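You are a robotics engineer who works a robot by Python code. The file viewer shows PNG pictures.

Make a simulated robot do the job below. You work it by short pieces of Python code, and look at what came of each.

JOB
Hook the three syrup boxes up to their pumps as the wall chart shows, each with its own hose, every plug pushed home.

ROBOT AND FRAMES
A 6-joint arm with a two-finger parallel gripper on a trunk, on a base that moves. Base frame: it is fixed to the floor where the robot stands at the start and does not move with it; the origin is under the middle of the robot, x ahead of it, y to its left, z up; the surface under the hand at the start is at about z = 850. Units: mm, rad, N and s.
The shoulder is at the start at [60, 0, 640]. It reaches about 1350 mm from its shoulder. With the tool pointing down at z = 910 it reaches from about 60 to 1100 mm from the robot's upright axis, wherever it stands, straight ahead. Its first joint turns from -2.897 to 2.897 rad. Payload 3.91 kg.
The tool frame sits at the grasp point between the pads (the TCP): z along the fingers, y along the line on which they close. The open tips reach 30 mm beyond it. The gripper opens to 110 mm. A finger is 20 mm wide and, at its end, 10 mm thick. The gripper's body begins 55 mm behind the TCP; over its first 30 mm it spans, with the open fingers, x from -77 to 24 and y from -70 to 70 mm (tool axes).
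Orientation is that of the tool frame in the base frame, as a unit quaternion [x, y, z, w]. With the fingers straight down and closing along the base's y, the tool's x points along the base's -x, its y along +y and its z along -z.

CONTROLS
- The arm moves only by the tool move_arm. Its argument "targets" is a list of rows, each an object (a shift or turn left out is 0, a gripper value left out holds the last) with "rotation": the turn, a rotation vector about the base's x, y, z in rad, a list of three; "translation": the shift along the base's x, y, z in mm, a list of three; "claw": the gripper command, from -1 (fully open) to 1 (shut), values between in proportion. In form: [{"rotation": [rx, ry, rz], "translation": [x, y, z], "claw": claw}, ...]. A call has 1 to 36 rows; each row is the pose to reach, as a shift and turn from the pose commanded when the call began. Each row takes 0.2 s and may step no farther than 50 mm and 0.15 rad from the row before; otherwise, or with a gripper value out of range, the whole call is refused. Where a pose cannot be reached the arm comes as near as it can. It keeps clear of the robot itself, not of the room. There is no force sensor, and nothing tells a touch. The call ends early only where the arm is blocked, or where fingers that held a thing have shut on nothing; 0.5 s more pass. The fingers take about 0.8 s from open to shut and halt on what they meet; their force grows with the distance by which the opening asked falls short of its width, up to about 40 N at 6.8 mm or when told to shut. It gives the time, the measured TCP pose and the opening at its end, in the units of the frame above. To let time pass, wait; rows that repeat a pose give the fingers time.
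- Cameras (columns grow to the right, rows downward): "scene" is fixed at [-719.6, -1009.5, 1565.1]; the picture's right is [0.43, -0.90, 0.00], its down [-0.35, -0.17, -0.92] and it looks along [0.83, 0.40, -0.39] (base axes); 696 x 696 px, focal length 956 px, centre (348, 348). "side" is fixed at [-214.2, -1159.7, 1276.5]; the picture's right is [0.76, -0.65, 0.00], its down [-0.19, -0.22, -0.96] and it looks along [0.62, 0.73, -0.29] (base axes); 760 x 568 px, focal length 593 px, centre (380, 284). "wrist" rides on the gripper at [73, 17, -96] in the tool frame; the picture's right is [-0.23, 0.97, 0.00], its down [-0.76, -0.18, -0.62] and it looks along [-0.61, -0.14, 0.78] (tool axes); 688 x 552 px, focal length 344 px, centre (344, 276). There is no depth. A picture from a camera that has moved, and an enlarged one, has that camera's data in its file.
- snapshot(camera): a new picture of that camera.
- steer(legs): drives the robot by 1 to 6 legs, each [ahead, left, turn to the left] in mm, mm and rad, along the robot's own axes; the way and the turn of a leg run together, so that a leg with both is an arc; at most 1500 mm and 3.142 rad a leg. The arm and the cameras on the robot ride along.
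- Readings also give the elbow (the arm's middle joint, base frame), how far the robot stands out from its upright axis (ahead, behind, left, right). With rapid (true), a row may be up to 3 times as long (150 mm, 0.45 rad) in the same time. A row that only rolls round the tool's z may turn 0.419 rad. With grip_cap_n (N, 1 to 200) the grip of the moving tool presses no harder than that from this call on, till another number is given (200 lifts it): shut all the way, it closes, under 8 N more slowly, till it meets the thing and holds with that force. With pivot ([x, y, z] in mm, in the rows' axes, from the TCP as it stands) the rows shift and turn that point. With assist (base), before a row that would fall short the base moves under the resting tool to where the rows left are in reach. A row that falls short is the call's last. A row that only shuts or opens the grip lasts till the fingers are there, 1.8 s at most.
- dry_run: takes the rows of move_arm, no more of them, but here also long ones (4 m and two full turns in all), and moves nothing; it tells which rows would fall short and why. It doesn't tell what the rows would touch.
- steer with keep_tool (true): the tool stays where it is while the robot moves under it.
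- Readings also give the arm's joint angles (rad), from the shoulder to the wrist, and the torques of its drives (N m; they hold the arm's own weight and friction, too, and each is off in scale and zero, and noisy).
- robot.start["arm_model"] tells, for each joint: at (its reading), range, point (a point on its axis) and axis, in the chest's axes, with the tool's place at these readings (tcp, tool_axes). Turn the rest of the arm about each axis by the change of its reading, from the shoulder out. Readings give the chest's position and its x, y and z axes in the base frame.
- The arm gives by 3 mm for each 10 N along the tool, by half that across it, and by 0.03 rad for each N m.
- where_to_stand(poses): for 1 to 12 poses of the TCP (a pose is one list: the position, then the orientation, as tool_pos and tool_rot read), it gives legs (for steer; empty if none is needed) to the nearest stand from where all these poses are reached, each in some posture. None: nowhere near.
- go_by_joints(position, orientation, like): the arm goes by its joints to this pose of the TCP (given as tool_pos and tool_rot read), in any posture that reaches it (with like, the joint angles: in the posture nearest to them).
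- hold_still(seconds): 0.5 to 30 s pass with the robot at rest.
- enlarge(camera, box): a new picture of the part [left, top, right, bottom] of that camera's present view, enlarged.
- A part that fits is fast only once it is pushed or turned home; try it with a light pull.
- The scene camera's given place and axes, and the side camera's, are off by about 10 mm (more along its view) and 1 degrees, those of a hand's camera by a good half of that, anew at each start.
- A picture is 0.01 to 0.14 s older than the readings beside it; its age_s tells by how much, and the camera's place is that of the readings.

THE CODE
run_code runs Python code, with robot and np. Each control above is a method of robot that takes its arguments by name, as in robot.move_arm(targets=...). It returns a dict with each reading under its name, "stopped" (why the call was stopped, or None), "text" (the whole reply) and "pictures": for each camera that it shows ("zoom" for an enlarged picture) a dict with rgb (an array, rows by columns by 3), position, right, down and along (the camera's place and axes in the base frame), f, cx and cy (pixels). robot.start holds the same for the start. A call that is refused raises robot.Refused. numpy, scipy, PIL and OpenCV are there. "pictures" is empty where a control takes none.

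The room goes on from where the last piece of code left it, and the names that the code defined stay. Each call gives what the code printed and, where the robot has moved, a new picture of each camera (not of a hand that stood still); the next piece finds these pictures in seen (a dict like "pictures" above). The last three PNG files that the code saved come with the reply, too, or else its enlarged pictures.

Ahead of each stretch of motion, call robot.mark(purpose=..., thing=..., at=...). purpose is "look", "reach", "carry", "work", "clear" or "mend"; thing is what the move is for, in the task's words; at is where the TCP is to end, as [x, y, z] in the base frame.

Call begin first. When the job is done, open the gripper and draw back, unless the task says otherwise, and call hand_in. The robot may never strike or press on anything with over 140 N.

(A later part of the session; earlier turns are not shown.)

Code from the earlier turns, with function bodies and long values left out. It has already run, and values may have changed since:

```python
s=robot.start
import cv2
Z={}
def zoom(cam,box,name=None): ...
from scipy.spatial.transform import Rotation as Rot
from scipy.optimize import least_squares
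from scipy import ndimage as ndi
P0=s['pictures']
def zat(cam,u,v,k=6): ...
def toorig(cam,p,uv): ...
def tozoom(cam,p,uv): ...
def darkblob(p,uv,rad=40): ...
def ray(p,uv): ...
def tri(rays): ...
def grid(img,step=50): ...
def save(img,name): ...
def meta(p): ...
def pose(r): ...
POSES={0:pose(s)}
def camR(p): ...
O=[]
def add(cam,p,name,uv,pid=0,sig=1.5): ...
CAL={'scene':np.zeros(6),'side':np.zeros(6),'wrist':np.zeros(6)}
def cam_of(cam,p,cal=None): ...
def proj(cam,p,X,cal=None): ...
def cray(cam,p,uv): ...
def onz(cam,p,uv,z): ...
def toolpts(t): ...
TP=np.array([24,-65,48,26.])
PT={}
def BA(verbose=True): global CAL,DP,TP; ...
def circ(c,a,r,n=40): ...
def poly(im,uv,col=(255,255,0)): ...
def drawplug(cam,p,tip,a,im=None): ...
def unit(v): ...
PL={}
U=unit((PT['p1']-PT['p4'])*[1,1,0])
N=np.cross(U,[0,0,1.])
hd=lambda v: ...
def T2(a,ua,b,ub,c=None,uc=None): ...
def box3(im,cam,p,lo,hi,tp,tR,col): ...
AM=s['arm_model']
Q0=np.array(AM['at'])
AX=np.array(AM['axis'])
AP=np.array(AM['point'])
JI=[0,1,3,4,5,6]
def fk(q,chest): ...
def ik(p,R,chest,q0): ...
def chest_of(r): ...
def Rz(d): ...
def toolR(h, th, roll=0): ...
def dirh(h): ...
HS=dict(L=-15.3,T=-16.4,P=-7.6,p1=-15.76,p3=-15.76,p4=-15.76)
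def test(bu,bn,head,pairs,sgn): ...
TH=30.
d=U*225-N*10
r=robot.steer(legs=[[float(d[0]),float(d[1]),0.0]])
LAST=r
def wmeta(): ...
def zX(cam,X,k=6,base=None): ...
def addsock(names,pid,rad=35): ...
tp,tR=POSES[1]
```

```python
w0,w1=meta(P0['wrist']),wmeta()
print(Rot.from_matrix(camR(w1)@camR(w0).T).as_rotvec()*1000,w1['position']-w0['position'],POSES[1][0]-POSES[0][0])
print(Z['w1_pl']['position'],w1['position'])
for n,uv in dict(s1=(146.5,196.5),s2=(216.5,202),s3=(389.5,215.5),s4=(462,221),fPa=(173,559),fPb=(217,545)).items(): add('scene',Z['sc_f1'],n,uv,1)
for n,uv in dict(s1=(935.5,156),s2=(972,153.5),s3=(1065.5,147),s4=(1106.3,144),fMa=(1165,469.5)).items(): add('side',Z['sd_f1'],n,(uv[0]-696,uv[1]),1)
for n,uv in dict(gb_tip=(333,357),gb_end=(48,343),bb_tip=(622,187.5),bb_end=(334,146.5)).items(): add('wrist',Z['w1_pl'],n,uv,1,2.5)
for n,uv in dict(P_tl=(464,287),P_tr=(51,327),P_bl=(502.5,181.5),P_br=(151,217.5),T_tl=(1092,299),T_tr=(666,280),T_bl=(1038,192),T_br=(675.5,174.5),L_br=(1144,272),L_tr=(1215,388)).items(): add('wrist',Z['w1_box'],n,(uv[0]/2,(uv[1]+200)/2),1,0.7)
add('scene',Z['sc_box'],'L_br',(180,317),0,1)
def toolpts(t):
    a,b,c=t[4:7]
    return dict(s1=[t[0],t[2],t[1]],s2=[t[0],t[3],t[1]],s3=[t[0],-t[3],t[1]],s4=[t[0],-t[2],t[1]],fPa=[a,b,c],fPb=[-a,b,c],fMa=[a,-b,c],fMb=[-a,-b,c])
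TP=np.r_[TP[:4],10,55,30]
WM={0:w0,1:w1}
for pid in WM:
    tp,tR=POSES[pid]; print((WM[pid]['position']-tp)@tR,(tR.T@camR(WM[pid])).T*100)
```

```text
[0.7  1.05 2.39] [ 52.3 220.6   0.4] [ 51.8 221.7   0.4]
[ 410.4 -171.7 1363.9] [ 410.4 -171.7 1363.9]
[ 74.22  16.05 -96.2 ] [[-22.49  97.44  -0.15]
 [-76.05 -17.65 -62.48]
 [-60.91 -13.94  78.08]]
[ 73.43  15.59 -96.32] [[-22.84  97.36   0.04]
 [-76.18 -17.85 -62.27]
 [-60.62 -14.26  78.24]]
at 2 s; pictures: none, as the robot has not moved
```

```python
RAW=dict(POSES)
def refresh():
    global NOM
    ps=[(WM[p]['position']-RAW[p][0])@RAW[p][1] for p in WM]; Rs=[RAW[p][1].T@camR(WM[p]) for p in WM]
    NOM=(np.mean(ps+[np.array([73,17,-96.])]*3,0),Rot.from_matrix(Rs).mean().as_matrix())
    for p in WM:
        R2=camR(WM[p])@NOM[1].T; R=Rot.from_matrix([R2,RAW[p][1]]).mean().as_matrix()
        POSES[p]=((WM[p]['position']-R@NOM[0]+RAW[p][0])/2,R)
refresh()
M0=(NOM[0].copy(),NOM[1].copy()); DP={}
def true_pose(pid,dp=None):
    d=(dp if dp is not None else DP).get(pid,np.zeros(6)); return POSES[pid][0]+d[:3],Rot.from_rotvec(d[3:]).as_matrix()@POSES[pid][1]
CUR=1
def mount(c=None):
    c=CAL['wrist'] if c is None else c
    return M0[0]+M0[1]@c[:3],M0[1]@Rot.from_rotvec(c[3:]).as_matrix()
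def cam_of(cam,p,cal=None):
    if cam=='wrist':
        tp,tR=true_pose(p.get('pid',CUR)); o,R=mount(); return tp+tR@o,tR@R
    if cam=='tool': return mount()
    c=CAL[cam]; R=camR(p); return np.array(p['position'])+R@c[:3], R@Rot.from_rotvec(c[3:]).as_matrix()
def zoom(cam,box,name=None):
    p=robot.enlarge(camera=cam,box=[int(b) for b in box])['pictures']['zoom']; p['pid']=CUR; p['rgb']=np.ascontiguousarray(p['rgb'])
    if name: Z[name]=p
    return p
def BA(verbose=True):
    global TP,CAL,DP
    tn=set(toolpts(TP)); allp=[o[3] for o in O]
    names=sorted({n for n in allp if n not in tn and allp.count(n)>=2})
    for n in names:
        if n not in PT: PT[n]=tri([cray(o[0],dict(o[1],pid=o[4]),o[2]) for o in O if o[3]==n])[0]
    use=[o for o in O if o[3] in tn or o[3] in names]
    pids=sorted({o[4] for o in use}); nt=len(TP); b=18+nt
    x0=np.concatenate([CAL['scene'],CAL['side'],CAL['wrist'],TP]+[PT[n] for n in names]+[np.zeros(6*len(pids))])
    R0={c:camR(P0[c]) for c in('scene','side')}
    def unpack(x):
        k=b+3*len(names)
        return {'scene':x[:6],'side':x[6:12],'wrist':x[12:18]},x[18:b],{n:x[b+3*i:b+3+3*i] for i,n in enumerate(names)},{p:x[k+6*i:k+6*i+6] for i,p in enumerate(pids)}
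    def f(x,det=False):
        cal,t,pt,dp=unpack(x); tp=toolpts(t); r=[]
        C={c:(P0[c]['position']+R0[c]@cal[c][:3],R0[c]@Rot.from_rotvec(cal[c][3:]).as_matrix()) for c in R0}
        T={p:true_pose(p,dp) for p in pids}; mo,mR=mount(cal['wrist'])
        for (cam,p,uv,n,pid,sig) in use:
            tpos,tR=T[pid]
            X=tpos+tR@np.array(tp[n],float) if n in tp else pt[n]
            o,R=(tpos+tR@mo,tR@mR) if cam=='wrist' else C[cam]
            q=(X-o)@R
            r.append((np.array([q[0]/q[2]*p['f']+p['cx'],q[1]/q[2]*p['f']+p['cy']])-uv)/sig)
        if det: return r
        pr=[cal['scene']/[10,10,15,.017,.017,.017],cal['side']/[10,10,15,.017,.017,.017],cal['wrist']/[5,5,7,.01,.01,.01],(t[4:7]-[10,55,30])/[1,1,.4]]
        pr+=[v/[.5,.5,.5,.0015,.0015,.0015] for v in dp.values()]
        pr.append(np.array([pt[a][2]-pt[b][2] for a,b in [('p1','p2'),('p2','p3'),('p3','p4'),('L','T'),('T','P')]])/0.1)
        pr.append(np.array([pt[a][2]-pt[b][2] for a,b in [('gp_tip','bp_tip'),('bp_tip','op_tip'),('P_tl','P_tr'),('T_tl','P_tl'),('P_bl','P_br'),('gb_end','ob_end'),('gb_end','bb_end')]])/0.7)
        pr.append(np.concatenate([(pt[a]-pt[b])[:2] for a,b in [('P_tl','P_bl'),('P_tr','P_br'),('T_tl','T_bl'),('T_tr','T_br'),('L_tl','L_bl'),('L_tr','L_br')]])/0.2)
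        return np.concatenate(r+pr)
    res=least_squares(f,x0,x_scale='jac',loss='soft_l1',f_scale=2,max_nfev=40)
    CAL,TP,pt,dp=unpack(res.x); PT.update(pt); DP.update(dp)
    J=res.jac; sc=np.linalg.norm(J,axis=0); sd=unpack(np.sqrt(np.diag(np.linalg.inv((J/sc).T@(J/sc))))/sc)
    print('cost',round(res.cost,1),len(res.fun)-len(x0))
    for c in CAL: print(c,CAL[c][:3],np.degrees(CAL[c][3:]),'sd',sd[0][c][:3],np.degrees(sd[0][c][3:]))
    print(TP)
    for p in pids[-4:]: print('dp',p,DP[p][:3],DP[p][3:]*1000)
    for n in names:
        if verbose is True or n in verbose: print(n,PT[n],sd[2][n])
    for o,r in zip(use,f(res.x,True)):
        if np.abs(r).max()>2.5: print('out',o[0],o[3],o[4],r)
BA()
for b in 'LTP': print(b,hd(PT[b+'_tl']-PT[b+'_tr'])-90)
```

```text
cost 17.4 176
scene [ -5.8    7.89 -11.1 ] [-0.31  0.05  0.32] sd [2.83 2.56 4.59] [0.1  0.11 0.09]
side [-4.03  8.1  10.91] [ 0.36  0.12 -0.4 ] sd [2.16 1.56 3.42] [0.07 0.11 0.12]
wrist [-4.97  0.52  9.71] [-0.43 -0.05  0.6 ] sd [0.18 0.45 0.59] [0.15 0.08 0.09]
[ 23.68 -64.46  46.08  25.3    9.83  56.01  29.96]
dp 0 [-0.09  0.1   0.31] [-0.19 -0.63  0.77]
dp 1 [ 0.11 -0.12 -0.27] [-0.19  0.52 -0.19]
L [656.21 -14.24 898.57] [1.32 1.15 1.28]
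L_bl [671.89  44.8  959.82] [2.36 2.28 1.5 ]
L_br [638.75 -75.15 959.13] [1.25 1.01 1.44]
L_tl [ 671.89   44.8  1038.48] [2.36 2.28 1.28]
L_tr [ 638.77  -75.17 1039.5 ] [1.24 1.01 1.21]
P [ 543.67 -351.86  898.58] [0.93 0.55 1.28]
P_bl [ 551.96 -289.8   958.84] [0.8  0.55 1.18]
P_br [ 535.25 -413.98  958.99] [0.8  0.66 1.18]
P_tl [ 551.98 -289.8  1038.59] [0.79 0.54 0.95]
P_tr [ 535.27 -413.97 1039.25] [0.79 0.65 0.97]
T [ 581.47 -171.16  898.58] [1.02 0.71 1.28]
T_bl [ 599.13 -111.01  960.43] [1.01 0.87 1.25]
T_br [ 563.74 -231.48  958.84] [0.86 0.6  1.22]
T_tl [ 599.19 -111.05 1038.52] [1.   0.86 0.99]
T_tr [ 563.77 -231.53 1038.12] [0.85 0.6  1.02]
bb_end [583.65  60.46 858.08] [1.43 1.47 1.5 ]
bb_tip [607.61 124.15 858.88] [1.61 1.78 1.69]
bp_tip [ 235.31 -862.98  858.31] [1.69 1.89 1.51]
gb_end [612.71   0.13 858.07] [1.43 1.27 1.48]
gb_tip [631.34  65.39 858.94] [1.61 1.59 1.69]
gp_tip [ 375.77 -833.59  858.48] [1.48 1.78 1.45]
ob_end [402.05 -11.34 857.98] [1.51 1.84 1.55]
ob_tip [421.48  55.47 858.17] [2.46 2.82 1.98]
op_tip [ 191.55 -768.44  858.19] [1.65 1.65 1.54]
p1 [ 514.07 -521.4   898.57] [0.99 0.86 1.3 ]
p2 [ 484.31 -627.65  898.57] [1.07 1.15 1.3 ]
p3 [ 454.58 -733.86  898.55] [1.19 1.46 1.31]
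p4 [ 424.83 -840.1   898.54] [1.34 1.79 1.31]
L -15.434443651876649
T -16.382261589117476
P -7.66440906227038
at 2 s; pictures: none, as the robot has not moved
```

```python
from scipy.interpolate import PchipInterpolator
from scipy.spatial.transform import Slerp
PROF=[(0,1.6),(2,2.95),(30,2.95),(30,9.45),(36,9.45),(36,8.0),(58,8.0),(58,5.3),(68,5.3)]
HS=dict(L=-15.43,T=-16.38,P=-7.66,p1=-15.65,p3=-15.65,p4=-15.65)
U=unit((PT['p1']-PT['p4'])*[1,1,0]); N=np.cross(U,[0,0,1.]); EZ=np.array([0,0,1.])
CMD=[*true_pose(1),-1.0]
clawf=lambda w: 1-2*w/110
def plan(wps,step=42,rstep=0.125,ease=True):
    ps=[CMD[0]]+[np.array(w[0],float) for w in wps]; Rs=Rot.from_matrix([CMD[1]]+[w[1] for w in wps]); cs=[CMD[2]]
    for w in wps: cs.append(w[2] if len(w)>2 else cs[-1])
    L=[max(np.linalg.norm(ps[i+1]-ps[i])/step,(Rs[i+1]*Rs[i].inv()).magnitude()/rstep,1e-3) for i in range(len(wps))]
    S=np.r_[0,np.cumsum(L)]; fp=PchipInterpolator(S,np.array(ps)@np.array([N,U,EZ]).T); fr=Slerp(S,Rs)
    n=int(np.ceil(S[-1]+(1 if ease and S[-1]>1 else 0)))
    while True:
        w=np.ones(n)
        if ease and n>2: w[0]=.55;w[-1]=.45
        t=np.minimum(np.cumsum(w)/w.sum()*S[-1],S[-1]); P=fp(t)@np.array([N,U,EZ]);R=fr(t)
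        if np.linalg.norm(np.diff(np.vstack([CMD[0],P]),axis=0),axis=1).max()<49.5: break
        n+=1
    return [(P[i],R[i].as_matrix(),float(np.interp(t[i],S,cs))) for i in range(n)]
def rows_of(path):
    return [dict(translation=(p-CMD[0]).tolist(),rotation=Rot.from_matrix(R@CMD[1].T).as_rotvec().tolist(),claw=float(c)) for p,R,c in path]
CMDS={}
def reg(r):
    global CUR,LAST
    CUR=max(RAW)+1; RAW[CUR]=pose(r); LAST=r
    w=r['pictures'].get('wrist') or robot.snapshot(camera='wrist')['pictures']['wrist']
    WM[CUR]=meta(w); refresh(); CMDS[CUR]=(CMD[0].copy(),CMD[1].copy())
    tp,tR=POSES[CUR]
    print('pid',CUR,'t',r['clock'],'stopped',r['stopped'],'w',r['width'],'pos',tp,'err',tp-CMD[0],Rot.from_matrix(tR@CMD[1].T).as_rotvec()*1000)
    print('  q',r['joint angles'],'tau',r['joint torques'])
def wmeta(): return dict(WM[CUR],pid=CUR)
def go(path,purpose=None,thing=None,**kw):
    global CMD
    if purpose: robot.mark(purpose=purpose,thing=thing,at=[float(x) for x in path[-1][0]])
    r=robot.move_arm(targets=rows_of(path),**kw); CMD=list(path[-1]); reg(r)
    if r['stopped']: print(r['text'])
    return r
GZ=26.8; GB=51.5
def grasp_pose(tip,a,dyaw=0,roll=0,th=None):
    R=toolR(hd(a)+dyaw,th or TH,roll); return tip-a*GB-R@[0,0,GZ],R
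tip=PT['ob_tip'];a=unit(tip-PT['ob_end'])
gp,gR=grasp_pose(tip,a)
path=plan([(gp+[0,0,40],gR,clawf(40))])
print(len(path)); print(robot.dry_run(targets=rows_of(path))['text'])
# hand outline for clearance checks
import itertools
def boxpts(lo,hi,n=5): return np.array(list(itertools.product(*[np.linspace(a,b,n) for a,b in zip(lo,hi)])))
sph=np.array([unit(v) for v in boxpts([-1]*3,[1]*3,4)])
def handpts(w):
    return dict(rail=boxpts([-24,-55.5,-103],[24,55.5,-56]),orange=np.vstack([boxpts([-111,-28,-70],[-66,28,-42]),boxpts([-118,-29,-102],[-70,29,-70])]),cam=np.array([81,19,-113.5])+sph*16,
      f1=boxpts([-10,w/2,-56],[10,w/2+10,30]),f2=boxpts([-10,-w/2-10,-56],[10,-w/2,30]),wrist=np.array([0,0,-205])+sph*62)
def clear(path):
    best={}
    for i,(p,R,c) in enumerate(path):
        for part,X in handpts(max(14,(1-c)*55)).items():
            W=p+X@R.T; ds={'table':(W[:,2]-849).min()}
            for b in ['L','T','P','p1','p2','p3','p4']:
                a=dirh(HS.get(b,-15.65)); l=np.cross(EZ,a); q=(W-PT[b])@np.array([a,l,EZ]).T
                lo,hi=([0,-70,-50],[165,70,161]) if b in 'LTP' else ([0,-43,-50],[120,43,125])
                e=np.maximum(np.array(lo)-q,q-np.array(hi)); ds[b]=(np.linalg.norm(np.maximum(e,0),axis=1)+np.minimum(e.max(1),0)).min()
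            for k,d in ds.items():
                if d<25 and d<best.get((part,k),(99,))[0]: best[(part,k)]=(round(float(d),1),i)
    return best
print(clear(path))
```

```text
17
every row is in reach
{}
at 2 s; pictures: scene, wrist, side
```

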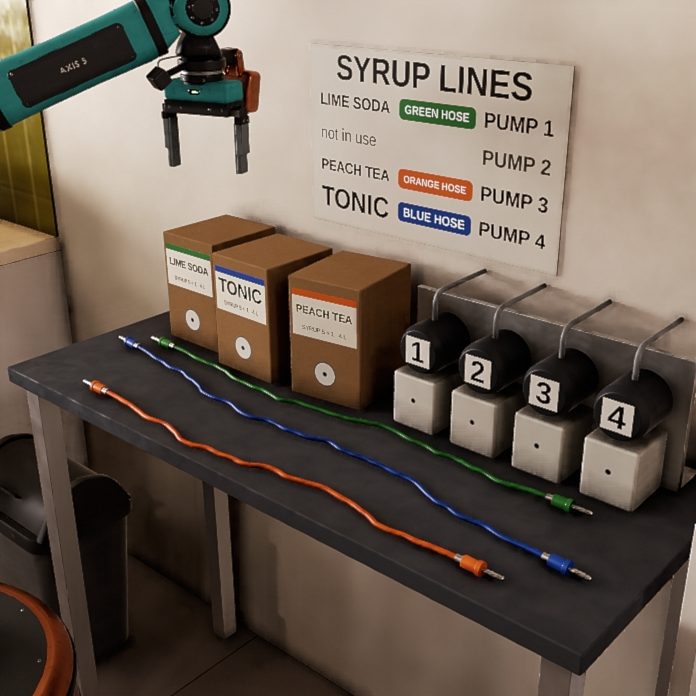

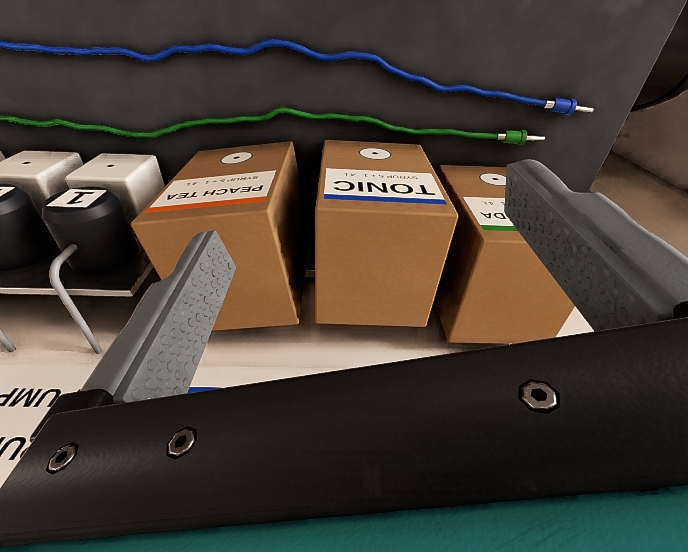

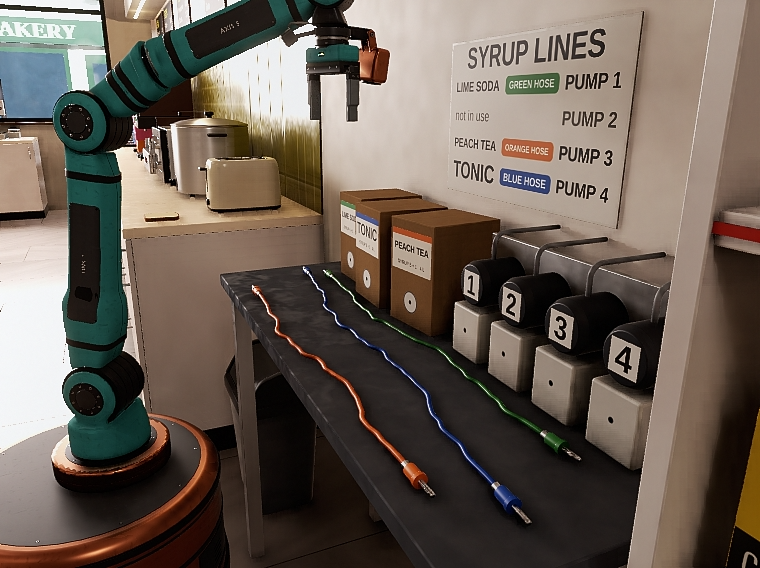

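```python
r=go(path,'reach','orange hose, box-end plug')
tp,tR=true_pose(CUR)
p=Z['w2_pl']=zX('wrist',tip-a*34,3); save(drawplug('wrist',p,tip,a),'a.png')
Z['sc_f2']=zX('scene',tp+tR@[0,0,-5]);Z['sd_f2']=zX('side',tp+tR@[0,0,-5])
save(np.hstack([grid(Z['sc_f2']['rgb'])[:568],grid(Z['sd_f2']['rgb'])]),'b.png')
```

```text
pid 2 t 6.9 stopped None w 39.0 pos [401.96  -7.02 923.38] err [-1.4  -0.17  2.14] [-0.26  2.2  -0.24]
  q [0.894, -0.281, 0.0, 2.157, 0.422, 1.583, 0.901] tau [0.9, -10.23, 0.84, -22.97, 0.21, 0.32, -0.42]
at 7 s; pictures: scene, wrist, side, a.png, b.png
```

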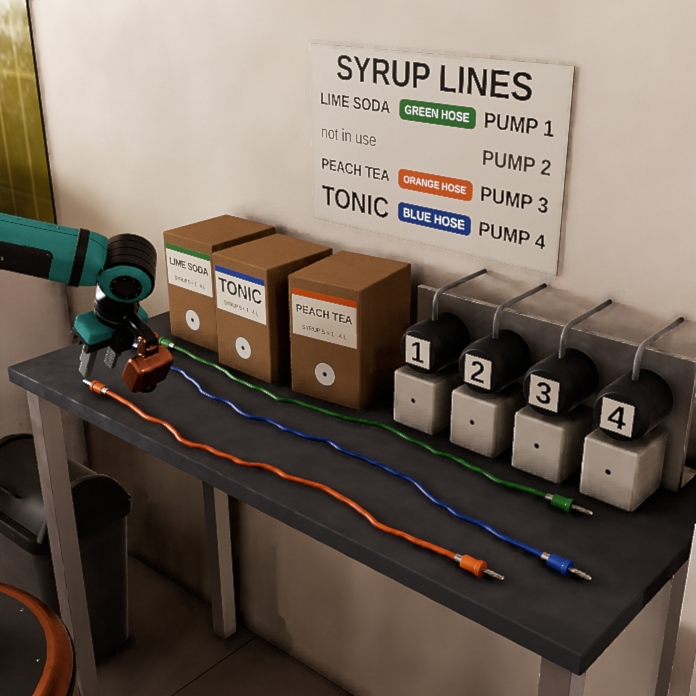

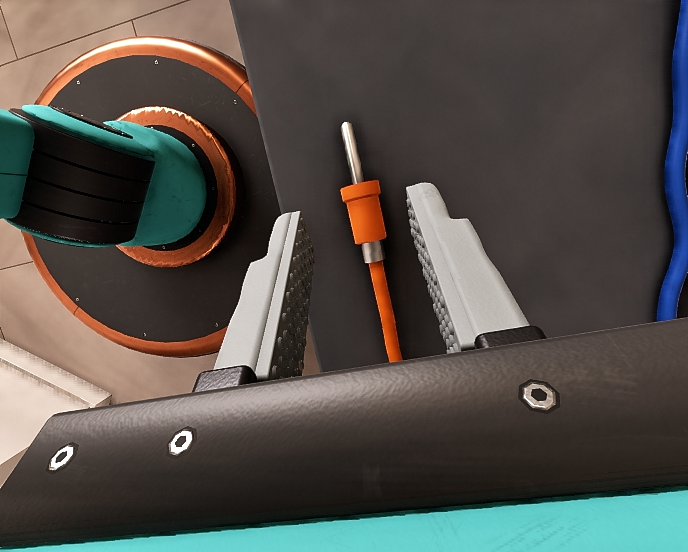

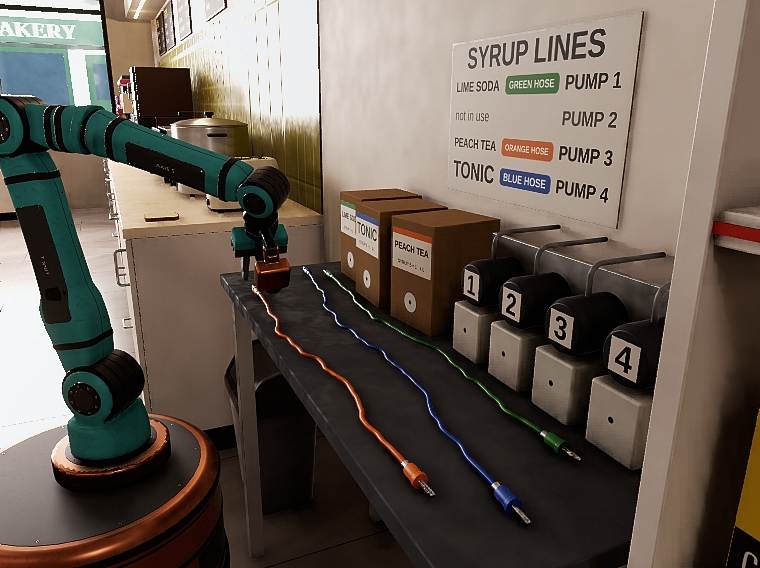

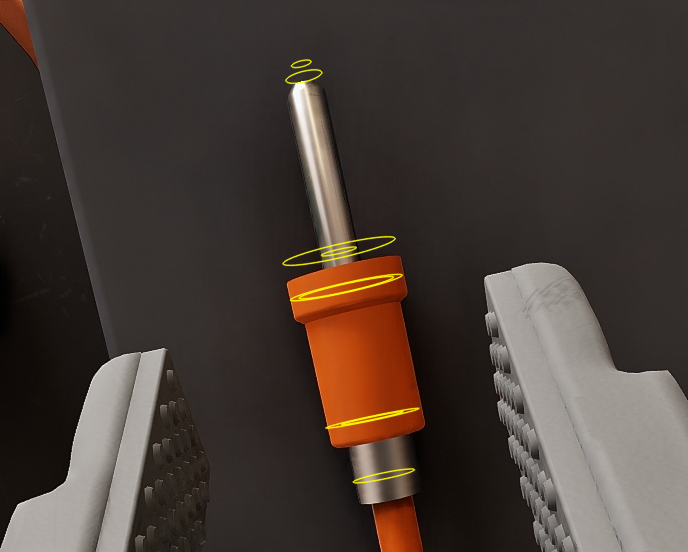

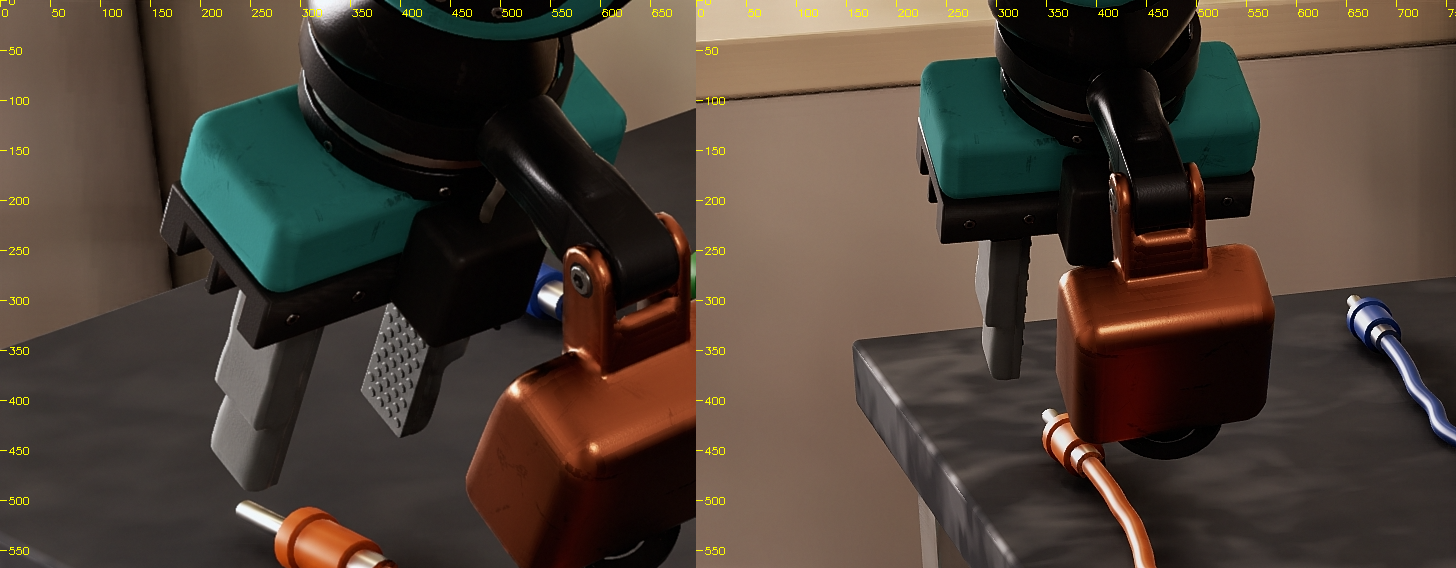

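```python
def toolpts(t):
    a,b,c=t[4:7]
    d=dict(s1=[t[0],t[2],t[1]],s2=[t[0],t[3],t[1]],s3=[t[0],-t[3],t[1]],s4=[t[0],-t[2],t[1]],fPa=[a,b,c],fPb=[-a,b,c],fMa=[a,-b,c],fMb=[-a,-b,c])
    for i in '1234': d['b'+i]=[-d['s'+i][0]]+d['s'+i][1:]
    return d
add('scene',Z['sc_f2'],'b4',(292,319),2);add('scene',Z['sc_f2'],'b3',(358,296),2)
for n,uv in dict(b4=(969,224.5),b3=(1028.5,219),b1=(1228.5,201)).items(): add('side',Z['sd_f2'],n,(uv[0]-696,uv[1]),2)
add('wrist',Z['w2_pl'],'ob_tip',(304,85),2,2);add('wrist',Z['w2_pl'],'ob_end',(389.5,499),2,2)
BA(['L','T','P','p1','p4','ob_tip','ob_end'])
tp,tR=true_pose(CUR)
a1=Z['sc_r']=zX('scene',tp+tR@[-60,0,-20]);a2=Z['sd_r']=zX('side',tp+tR@[-60,0,-20])
ims=[]
for cam,p in(('scene',a1),('side',a2)):
    im=grid(p['rgb']); t=np.linspace(0,2*np.pi,40)
    poly(im,proj(cam,p,tp+np.c_[-88+15*np.cos(t),15*np.sin(t),-37+0*t]@tR.T)); box3(im,cam,p,[-113,-29,-100],[-68,29,-40],tp,tR,(0,255,255)); ims.append(im)
save(np.hstack([ims[0][:568],ims[1]]),'a.png')
```

```text
cost 19.6 190
scene [-5.34  6.95 -5.78] [-0.31  0.03  0.3 ] sd [2.33 2.01 2.32] [0.08 0.09 0.08]
side [-3.36  6.85 14.71] [ 0.36  0.09 -0.41] sd [1.82 1.17 1.79] [0.06 0.09 0.1 ]
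wrist [-4.99  0.42 10.21] [-0.42 -0.04  0.59] sd [0.17 0.39 0.46] [0.12 0.07 0.08]
[ 23.62 -64.07  45.95  25.21   9.8   55.81  30.  ]
dp 0 [-0.06  0.35  0.42] [ 0.04 -0.74  0.87]
dp 1 [-0.03 -0.56 -0.21] [-0.26  0.76 -0.22]
dp 2 [ 0.11  0.13 -0.15] [0.32 0.11 0.24]
L [655.07 -15.68 900.04] [0.88 0.71 0.7 ]
P [ 543.2  -351.97  900.04] [0.72 0.48 0.69]
T [ 580.74 -171.97  900.04] [0.7  0.5  0.69]
ob_end [401.76 -13.29 859.72] [0.55 0.59 0.79]
ob_tip [420.25  51.95 860.43] [0.57 0.68 0.97]
p1 [ 513.79 -520.87  900.09] [0.85 0.62 0.73]
p4 [ 425.08 -838.35  900.07] [1.23 1.04 0.75]
at 7 s; pictures: a.png
```

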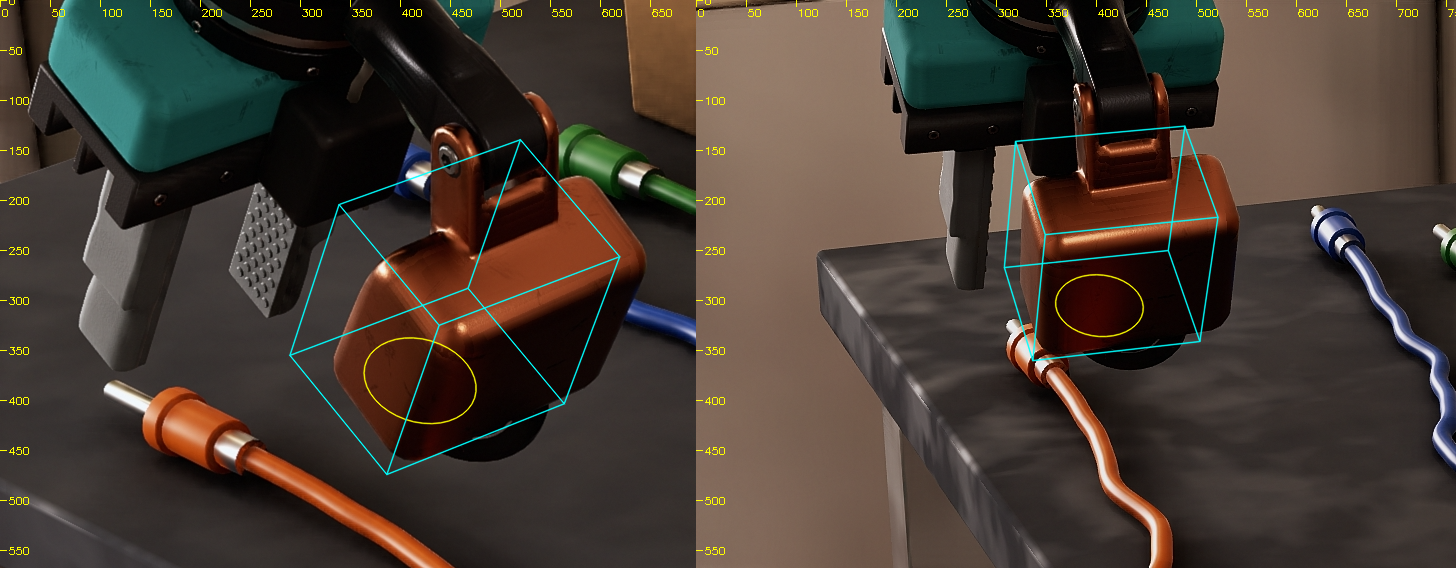

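```python
ring=[('scene',Z['sc_r'],2,[(437,456),(480,462),(520,448),(543,420)]),('side',Z['sd_r'],2,[(389,355),(434,370),(474,354),(487,337)]),('side',Z['sd_h'],0,[(436,486),(370,487)]),('side',Z['sd_f1'],1,[(558,237),(677,251),(624,251)])]
t=np.linspace(0,2*np.pi,720)
def ringp(x): return x[:3]+np.c_[x[3]*np.cos(t),x[3]*np.sin(t),0*t]@Rot.from_euler('y',x[4]).as_matrix().T
def f(x):
    r=[]
    for cam,p,pid,uvs in ring:
        tp,tR=true_pose(pid); q=proj(cam,p,tp+ringp(x)@tR.T); r+=[np.linalg.norm(q-uv,axis=1).min() for uv in uvs]
        if pid==1: r+=[q[:,0].min()-558,q[:,0].max()-677.5]
    return r
res=least_squares(f,[-95,8,-36,17,0.1],diff_step=1e-3);print(res.x,res.fun); RING=ringp(res.x)[::30]
for nm,a,b in [('top -y',(462,330),(1062-696,243)),('top +y',(643,258),(1236-696,222)),('bot -y',(405,460),(1050-696,353)),('bot +y',(597,388),(1226-696,324))]:
    x,e=tri([cray('scene',Z['sc_r'],a),cray('side',Z['sd_r'],b)]); tp,tR=true_pose(2); print(nm,(x-tp)@tR,np.round(e,1),'z',x[2],'n,u',x@N,x@U)
print('ring lowest now',(tp+RING@tR.T)[:,2].min(),'G now',tp+tR@[0,0,GZ])
for th in (26,27,28,29,30):
    R=toolR(0,th); W=(RING-[0,0,GZ])@R.T; C=(np.array([81,19,-113])-[0,0,GZ])@R.T; print(th,W[:,2].min()+9.4,C[0]+14)
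```

```text
[-100.04    5.44  -40.28   20.72    0.1 ] [ 4.03  0.3   1.84  2.62  0.72  0.65  1.22  0.31  0.16  0.13  0.47  1.08  0.47 -1.24  2.88]
top -y [-116.48  -24.1   -99.19] [0.2 0.2] z 951.0331526970671 n,u 363.4782658219553 -48.41197977275724
top +y [-116.05   34.42 -100.1 ] [0.1 0.1] z 951.9075684671311 n,u 422.0035892285675 -49.08250810132871
bot -y [-112.01  -23.02  -41.78] [0. 0.] z 903.5336340741687 n,u 364.780140128121 -15.880600567604642
bot +y [-115.54   36.1   -48.15] [1.5 1.5] z 907.1591931108749 n,u 423.8440723439709 -22.71350250220582
ring lowest now 896.0386229021792 G now [405.76   5.98 900.02]
26 14.919109720470834 25.518031429119507
27 12.528624234224752 22.70365659566916
28 10.13718573872926 19.886630544105543
29 7.745522689316463 17.067811367853125
30 5.354363609719813 14.248057706539534
at 7 s; pictures: none, as the robot has not moved
```

```python
from scipy.spatial import ConvexHull
tp,tR=true_pose(0)
sil=[('scene',Z['sc_c'],[(168,364),(233,294),(304,319),(339,396),(277,461),(201,434),(200,327),(308,430),(236,449)]),('side',Z['sd_c'],[(132,126),(194,67),(226,73),(273,152),(204,209),(177,201),(162,93),(153,166),(250,111)])]
sp=np.array([unit(v) for v in boxpts([-1]*3,[1]*3,6)])
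def cube(x):
    c=boxpts(-(x[3:6]-2.5),x[3:6]-2.5,2); return x[:3]+(c[:,None]+2.5*sp).reshape(-1,3)@M0[1].T
def f(x):
    r=[]
    for cam,p,uv in sil:
        E=ConvexHull(proj(cam,p,tp+cube(x)@tR.T)).equations; r+=list((np.array(uv)@E[:,:2].T+E[:,2]).max(1))
    return r
res=least_squares(f,[81,19,-113,12,12,12]);print(res.x,res.fun); CUBE=cube(res.x)
for th in (28,28.5,29,29.5,30):
    W=(CUBE-[0,0,GZ])@toolR(0,th).T; i=W[:,0].argmax(); print(th,W[i],W[W[:,2]<159][:,0].max())
```

```text
[  80.74   18.56 -113.     11.1    11.38   12.71] [ 2.07  2.2   2.28  3.8   3.43  6.35 -3.23 -2.35 -3.09 -4.49  3.39 -1.93 -2.46  0.29 -3.   -0.05 -2.39 -2.29]
28 [ 20.18 -13.22 170.55] 16.71324723413319
28.5 [ 18.69 -13.22 170.72] 15.398132378919232
29 [ 17.2  -13.22 170.87] 14.081844896308326
29.5 [ 15.71 -13.22 171.02] 12.764485026688492
30 [ 14.21 -13.22 171.15] 11.44615309211418
at 7 s; pictures: none, as the robot has not moved
```

```python
TH=28.5;GB=52.;ZT=850.4
def handpts(w):
    return dict(rail=boxpts([-24,-55.5,-103],[24,55.5,-56]),orange=np.vstack([boxpts([-111,-26,-70],[-68,37,-44]),boxpts([-118,-26,-102],[-72,37,-70]),RING+[0,0,-1]]),cam=CUBE[::12],
      f1=boxpts([-10,w/2,-56],[10,w/2+10,30]),f2=boxpts([-10,-w/2-10,-56],[10,-w/2,30]),wrist=np.array([0,0,-205])+sph*62)
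def clear(path,lim=25):
    best={}
    for i,(p,R,c) in enumerate(path):
        for part,X in handpts(max(14,(1-c)*55)).items():
            W=p+X@R.T; ds={'table':(W[:,2]-ZT).min()}
            for b in ['L','T','P','p1','p2','p3','p4']:
                a=dirh(HS.get(b,-15.65)); l=np.cross(EZ,a); q=(W-PT[b])@np.array([a,l,EZ]).T
                lo,hi=([0,-70,-50],[165,70,161]) if b in 'LTP' else ([0,-43,-50],[120,43,125])
                e=np.maximum(np.array(lo)-q,q-np.array(hi)); ds[b]=(np.linalg.norm(np.maximum(e,0),axis=1)+np.minimum(e.max(1),0)).min()
            for k,d in ds.items():
                if d<lim and d<best.get((part,k),(99,))[0]: best[(part,k)]=(round(float(d),1),i)
    return best
def rebase():
    CMD[0],CMD[1]=true_pose(CUR)
rebase()
tip=PT['ob_tip'].copy();a=unit((tip-PT['ob_end'])*[1,1,0]);tip[2]=860.0
gp,gR=grasp_pose(tip,a)
path=plan([(gp,gR)],step=22); path.append((gp,gR,1.0))
print(len(path),clear(path))
r=go(path,'reach','orange hose, box-end plug')
tp,tR=true_pose(CUR)
p=Z['w3_pl']=zX('wrist',tip-a*34,2.5); save(np.hstack([p['rgb'],drawplug('wrist',p,tip,a)]),'a.png')
p=zX('scene',tp+tR@[-35,0,0]);save(np.hstack([p['rgb'],drawplug('scene',p,tip,a)]),'b.png')
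```

```text
4 {('orange', 'table'): (10.0, 2), ('f1', 'table'): (2.0, 2), ('f2', 'table'): (2.0, 2)}
pid 3 t 8.3 stopped None w 14.0 pos [402.9   -9.86 882.86] err [ 0.32  0.52 -0.69] [0.45 1.28 1.63]
  q [0.888, -0.262, 0.0, 2.211, 0.403, 1.499, 0.867] tau [0.76, -9.92, 1.31, -22.89, 0.14, 0.23, -0.32]
at 8 s; pictures: scene, wrist, side, a.png, b.png
```

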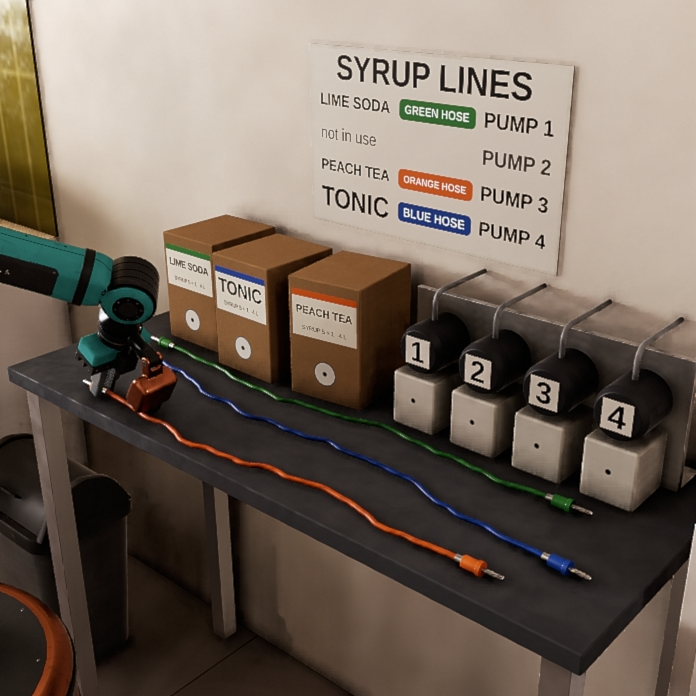

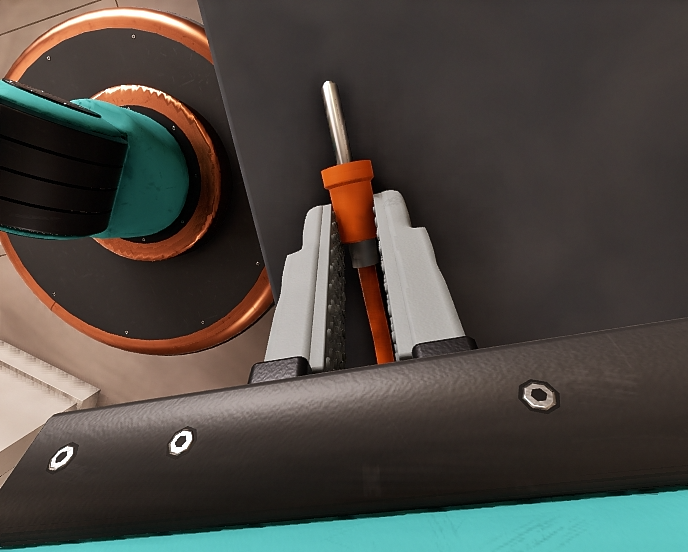

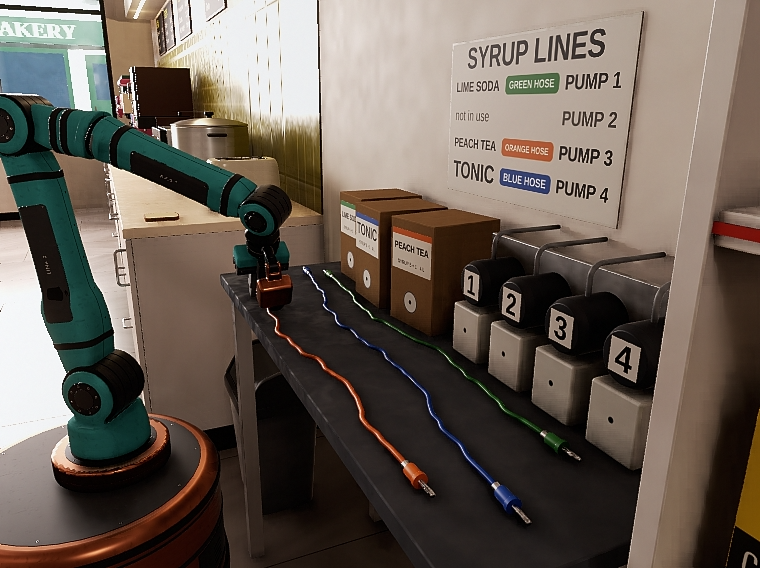

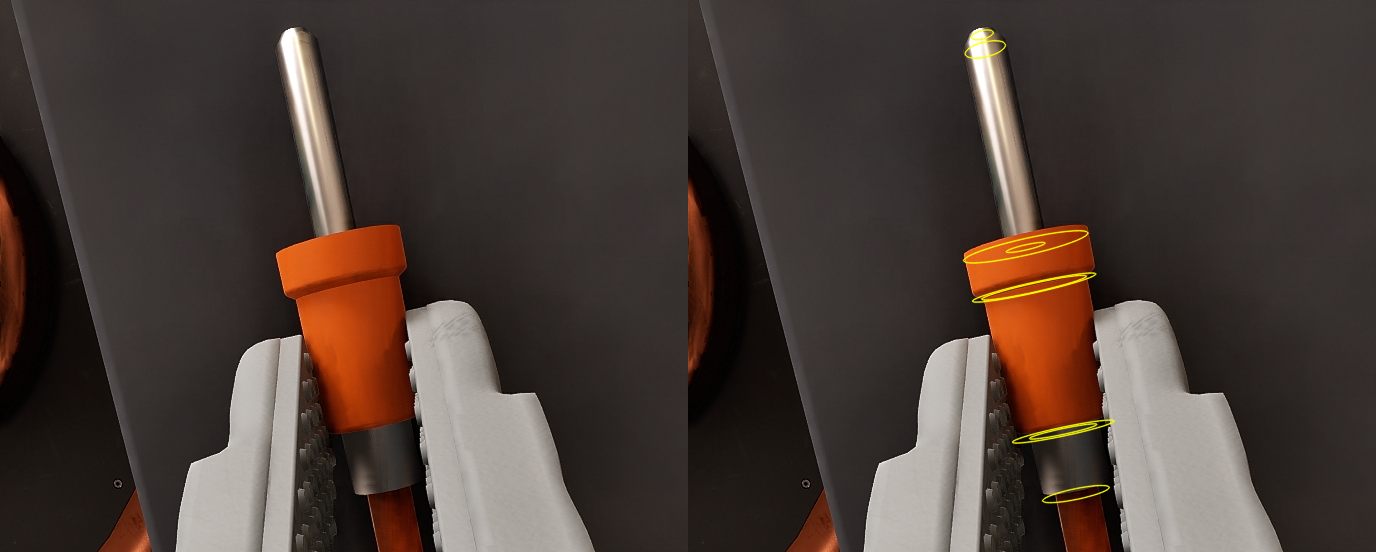

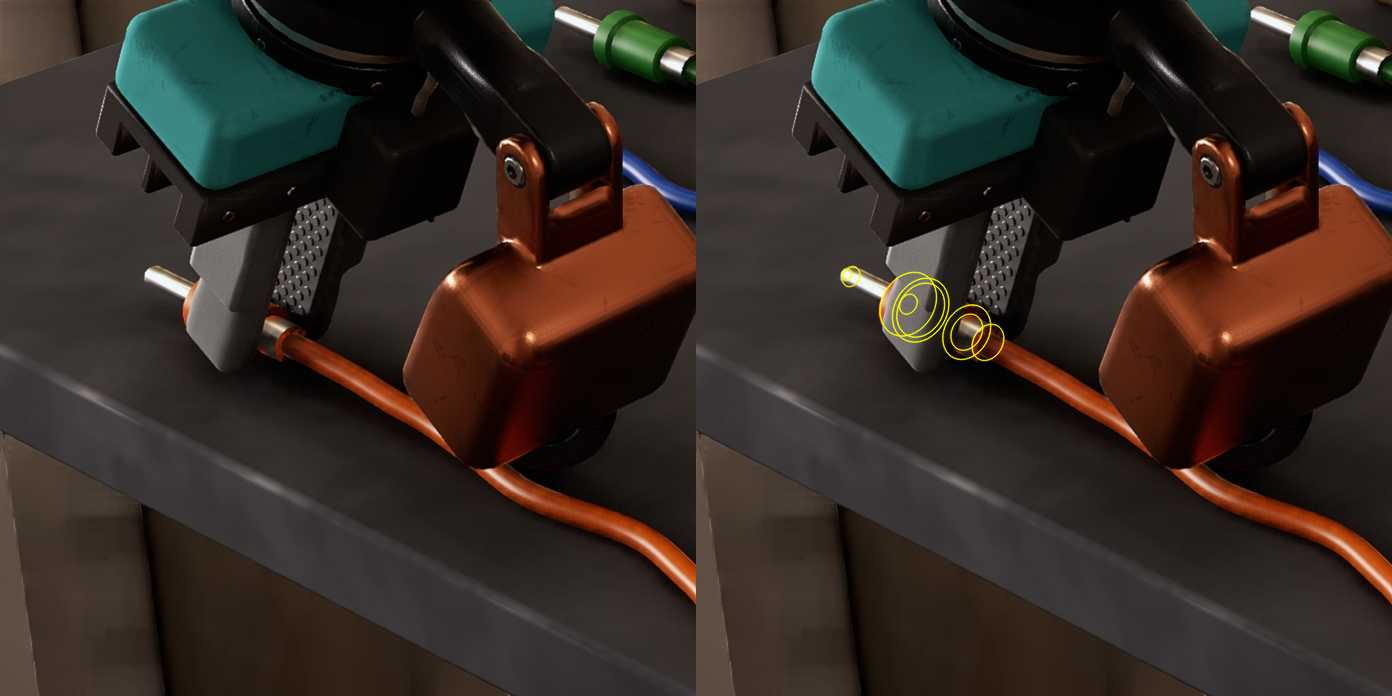

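```python
def GP(n,u,z,h,th=None,roll=0):
    R=toolR(h,th or TH,roll); return N*n+U*u+EZ*z-R@[0,0,GZ],R
def nu(x): return np.array([x@N,x@U,x[2]])
g=nu(CMD[0]+CMD[1]@[0,0,GZ]);print(g,nu(PT['P']))
path=plan([GP(g[0]+8,g[1]-2,885,71),GP(465,80,920,45),GP(525,-20,925,15)])
print(len(path),clear(path))
r=go(path,'carry','orange hose, box-end plug')
```

```text
[390.51 111.35 860.  ] [ 617.98 -192.47  900.04]
10 {('f1', 'table'): (24.4, 0), ('f2', 'table'): (24.4, 0)}
pid 4 t 10.9 stopped None w 13.9 pos [ 487.13 -164.38  947.76] err [-0.67 -0.25 -0.8 ] [-0.8  -0.45  1.2 ]
  q [0.972, -0.152, 0.0, 1.997, 0.511, 1.168, 1.737] tau [0.01, -17.62, 1.19, -24.56, 0.12, -0.21, -0.38]
at 11 s; pictures: scene, wrist, side
```

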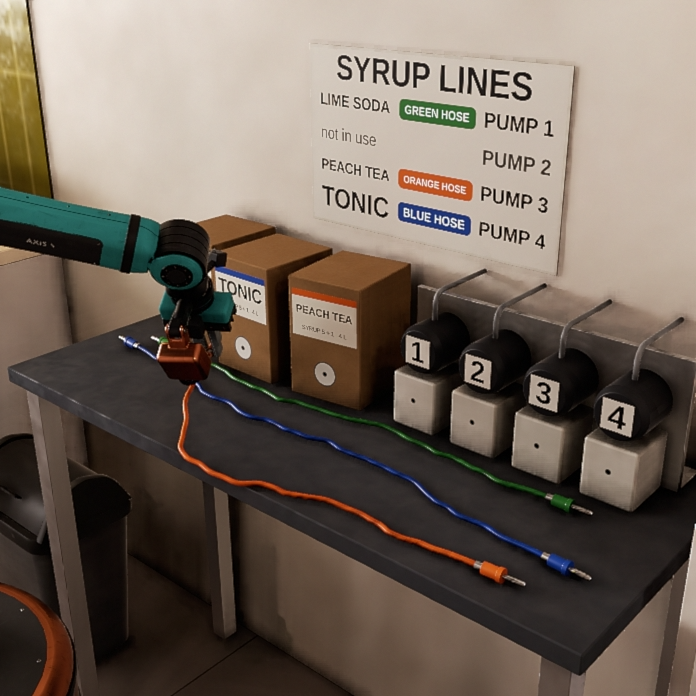

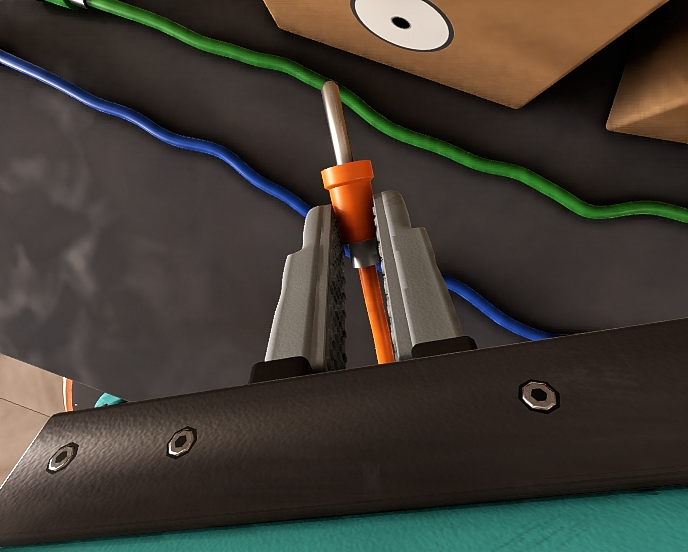

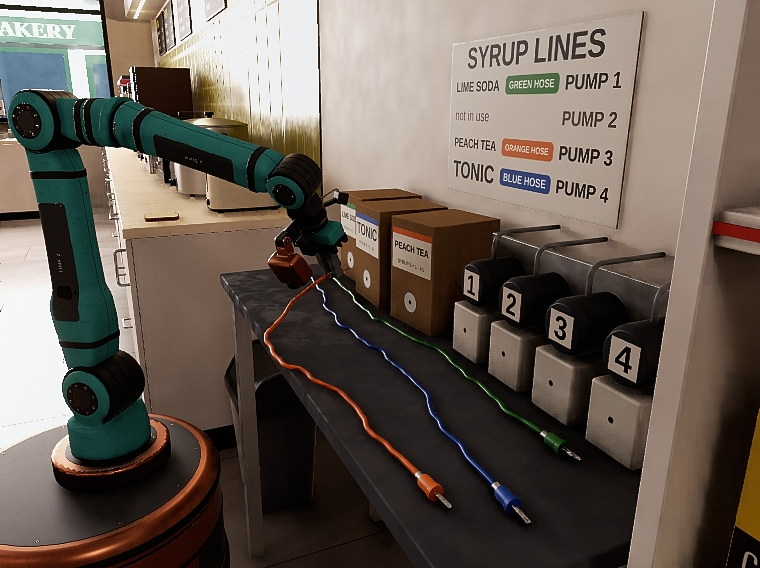

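```python
Z['sc_h4']=zoom('scene',[140,300,560,620]);Z['sd_h4']=zoom('side',[200,250,540,520])
save(grid(Z['sc_h4']['rgb']),'a.png');save(grid(Z['sd_h4']['rgb']),'b.png')
tp,tR=true_pose(CUR)
Z['sd_f4']=zX('side',tp+tR@[-20,0,0]);save(grid(Z['sd_f4']['rgb']),'c.png')
addsock(['T'],CUR,110)
```

```text
T [344.39 127.99] [346.57 136.98] 5040 (np.int64(109), np.int64(69))
at 11 s; pictures: a.png, b.png, c.png
```

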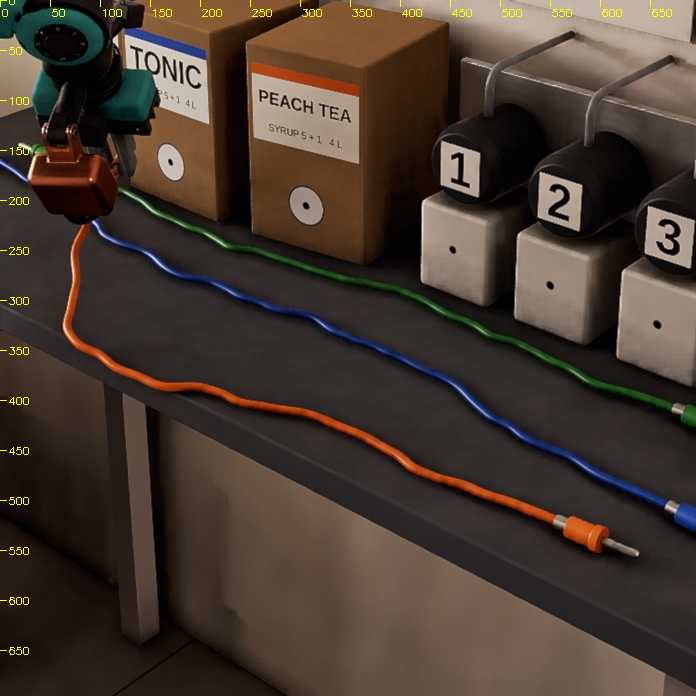

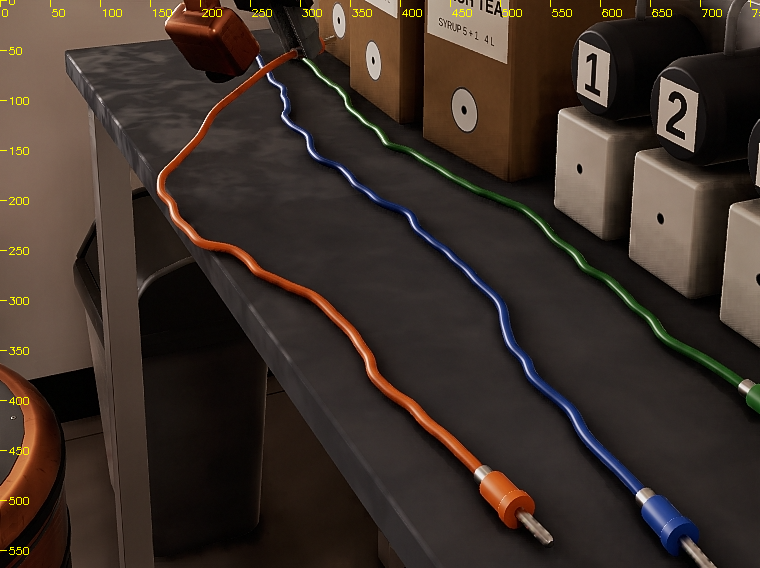

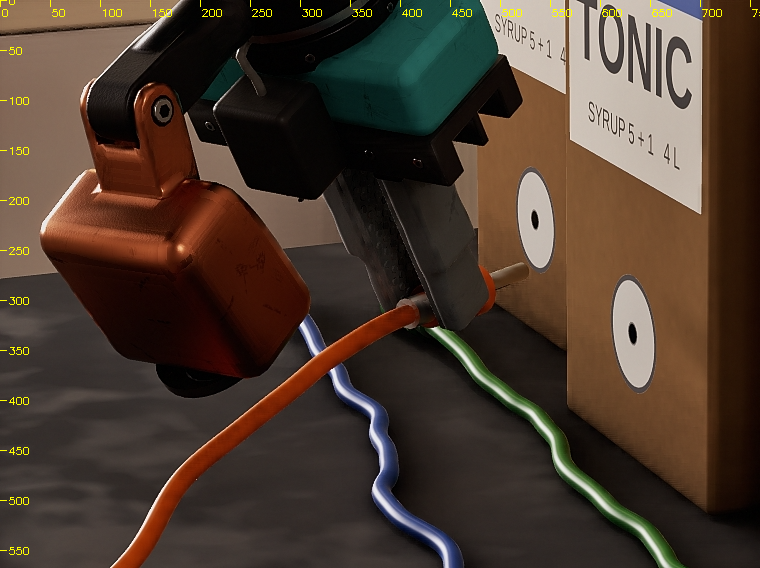

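```python
for n,uv in dict(b4=(210,125),b2=(369,152.5),b1=(418,161.5)).items(): add('side',Z['sd_f4'],n,uv,4)
from scipy.sparse import csr_matrix
from scipy.sparse.csgraph import dijkstra
from scipy.spatial import cKDTree
def hmask(rgb,col):
    h=cv2.cvtColor(np.ascontiguousarray(rgb),cv2.COLOR_RGB2HSV).astype(int);H,S,V=h[...,0],h[...,1],h[...,2]
    m={'o':(H<16)&(S>175)&(V>80),'b':(H>100)&(H<125)&(S>100)&(V>40),'g':(H>40)&(H<75)&(S>100)&(V>35)}[col]
    return ndi.binary_closing(m,iterations=2)
def trace(rgb,col,a,b):
    m=hmask(rgb,col); d=ndi.distance_transform_edt(m); ok=ndi.binary_dilation(m,iterations=7)
    ys,xs=np.nonzero(ok); idx=-np.ones((m.shape[0]+2,m.shape[1]+2),int); idx[ys+1,xs+1]=np.arange(len(ys)); c=1/(d[ys,xs]+.2)**2
    I=[];J=[];W=[]
    for dy,dx in[(0,1),(1,0),(1,1),(1,-1)]:
        j=idx[ys+1+dy,xs+1+dx];k=np.nonzero(j>=0)[0];I+=[k];J+=[j[k]];W+=[(c[k]+c[j[k]])*np.hypot(dy,dx)]
    G=csr_matrix((np.concatenate(W),(np.concatenate(I),np.concatenate(J))),shape=(len(ys),)*2)
    i0=np.argmin(np.hypot(xs-a[0],ys-a[1]));i=np.argmin(np.hypot(xs-b[0],ys-b[1]))
    _,pr=dijkstra(G,False,i0,True);P=[]
    while i>=0: P.append((xs[i]+.5,ys[i]+.5)); i=pr[i]
    return ndi.gaussian_filter1d(np.array(P[::-1]),2,axis=0,mode='nearest')
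def resamp(P,n):
    S=np.r_[0,np.cumsum(np.linalg.norm(np.diff(P,axis=0),axis=1))];t=np.linspace(0,S[-1],n)
    return np.stack([np.interp(t,S,P[:,k]) for k in range(P.shape[1])],1),S[-1]
H0={}
for col,a,b in[('o',(107,392),(456,557)),('b',(139,347),(543,556)),('g',(174,346),(547,496))]:
    T=trace(P0['scene']['rgb'],col,a,b); H0[col],L=resamp(np.array([nu(onz('scene',P0['scene'],uv,ZT+3.7)) for uv in T]),37); print(col,L,H0[col][[0,-1]])
A=trace(Z['sc_h4']['rgb'],'o',(84,226),(556,520));B=trace(Z['sd_h4']['rgb'],'o',(296,54),(480,469))
A,_=resamp(A,30);kd=cKDTree(resamp(B,2000)[0]);H4=[]
for uv in A:
    zs=np.arange(850,930,.5);X=np.array([onz('scene',Z['sc_h4'],uv,z) for z in zs]);d=kd.query(proj('side',Z['sd_h4'],X))[0];H4.append(nu(X[d.argmin()]))
H4=np.array(H4);print(H4.T.round())
for uv in [(9,368),(583,656)]: print(nu(onz('scene',P0['scene'],uv,ZT)))
```

```text
o 737.7373791207382 [[ 397.52  104.46  854.1 ]
 [ 398.86 -613.44  854.1 ]]
b 939.5400587157037 [[ 553.36  220.41  854.1 ]
 [ 470.26 -694.49  854.1 ]]
g 818.0836562684749 [[ 598.13  172.44  854.1 ]
 [ 595.5  -626.49  854.1 ]]
[[ 439.  416.  398.  379.  359.  341.  342.  341.  341.  344.  342.  360.  340.  365.  367.  375.  373.  390.  392.  398.  398.  396.  390.  388.  388.  398.
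   392.  400.  394.  394.]
 [ -67.  -82. -103. -123. -140. -161. -179. -206. -231. -254. -282. -290. -338. -336. -359. -377. -403. -411. -431. -448. -469. -491. -514. -535. -555. -568.
  -592. -605. -628. -646.]
 [ 902.  894.  885.  877.  868.  862.  852.  852.  850.  850.  854.  850.  876.  856.  858.  858.  866.  856.  855.  852.  851.  852.  852.  854.  858.  852.
   858.  854.  860.  862.]]
[344.94 330.95 850.4 ]
[ 345.83 -818.06  850.4 ]
at 11 s; pictures: none, as the robot has not moved
```

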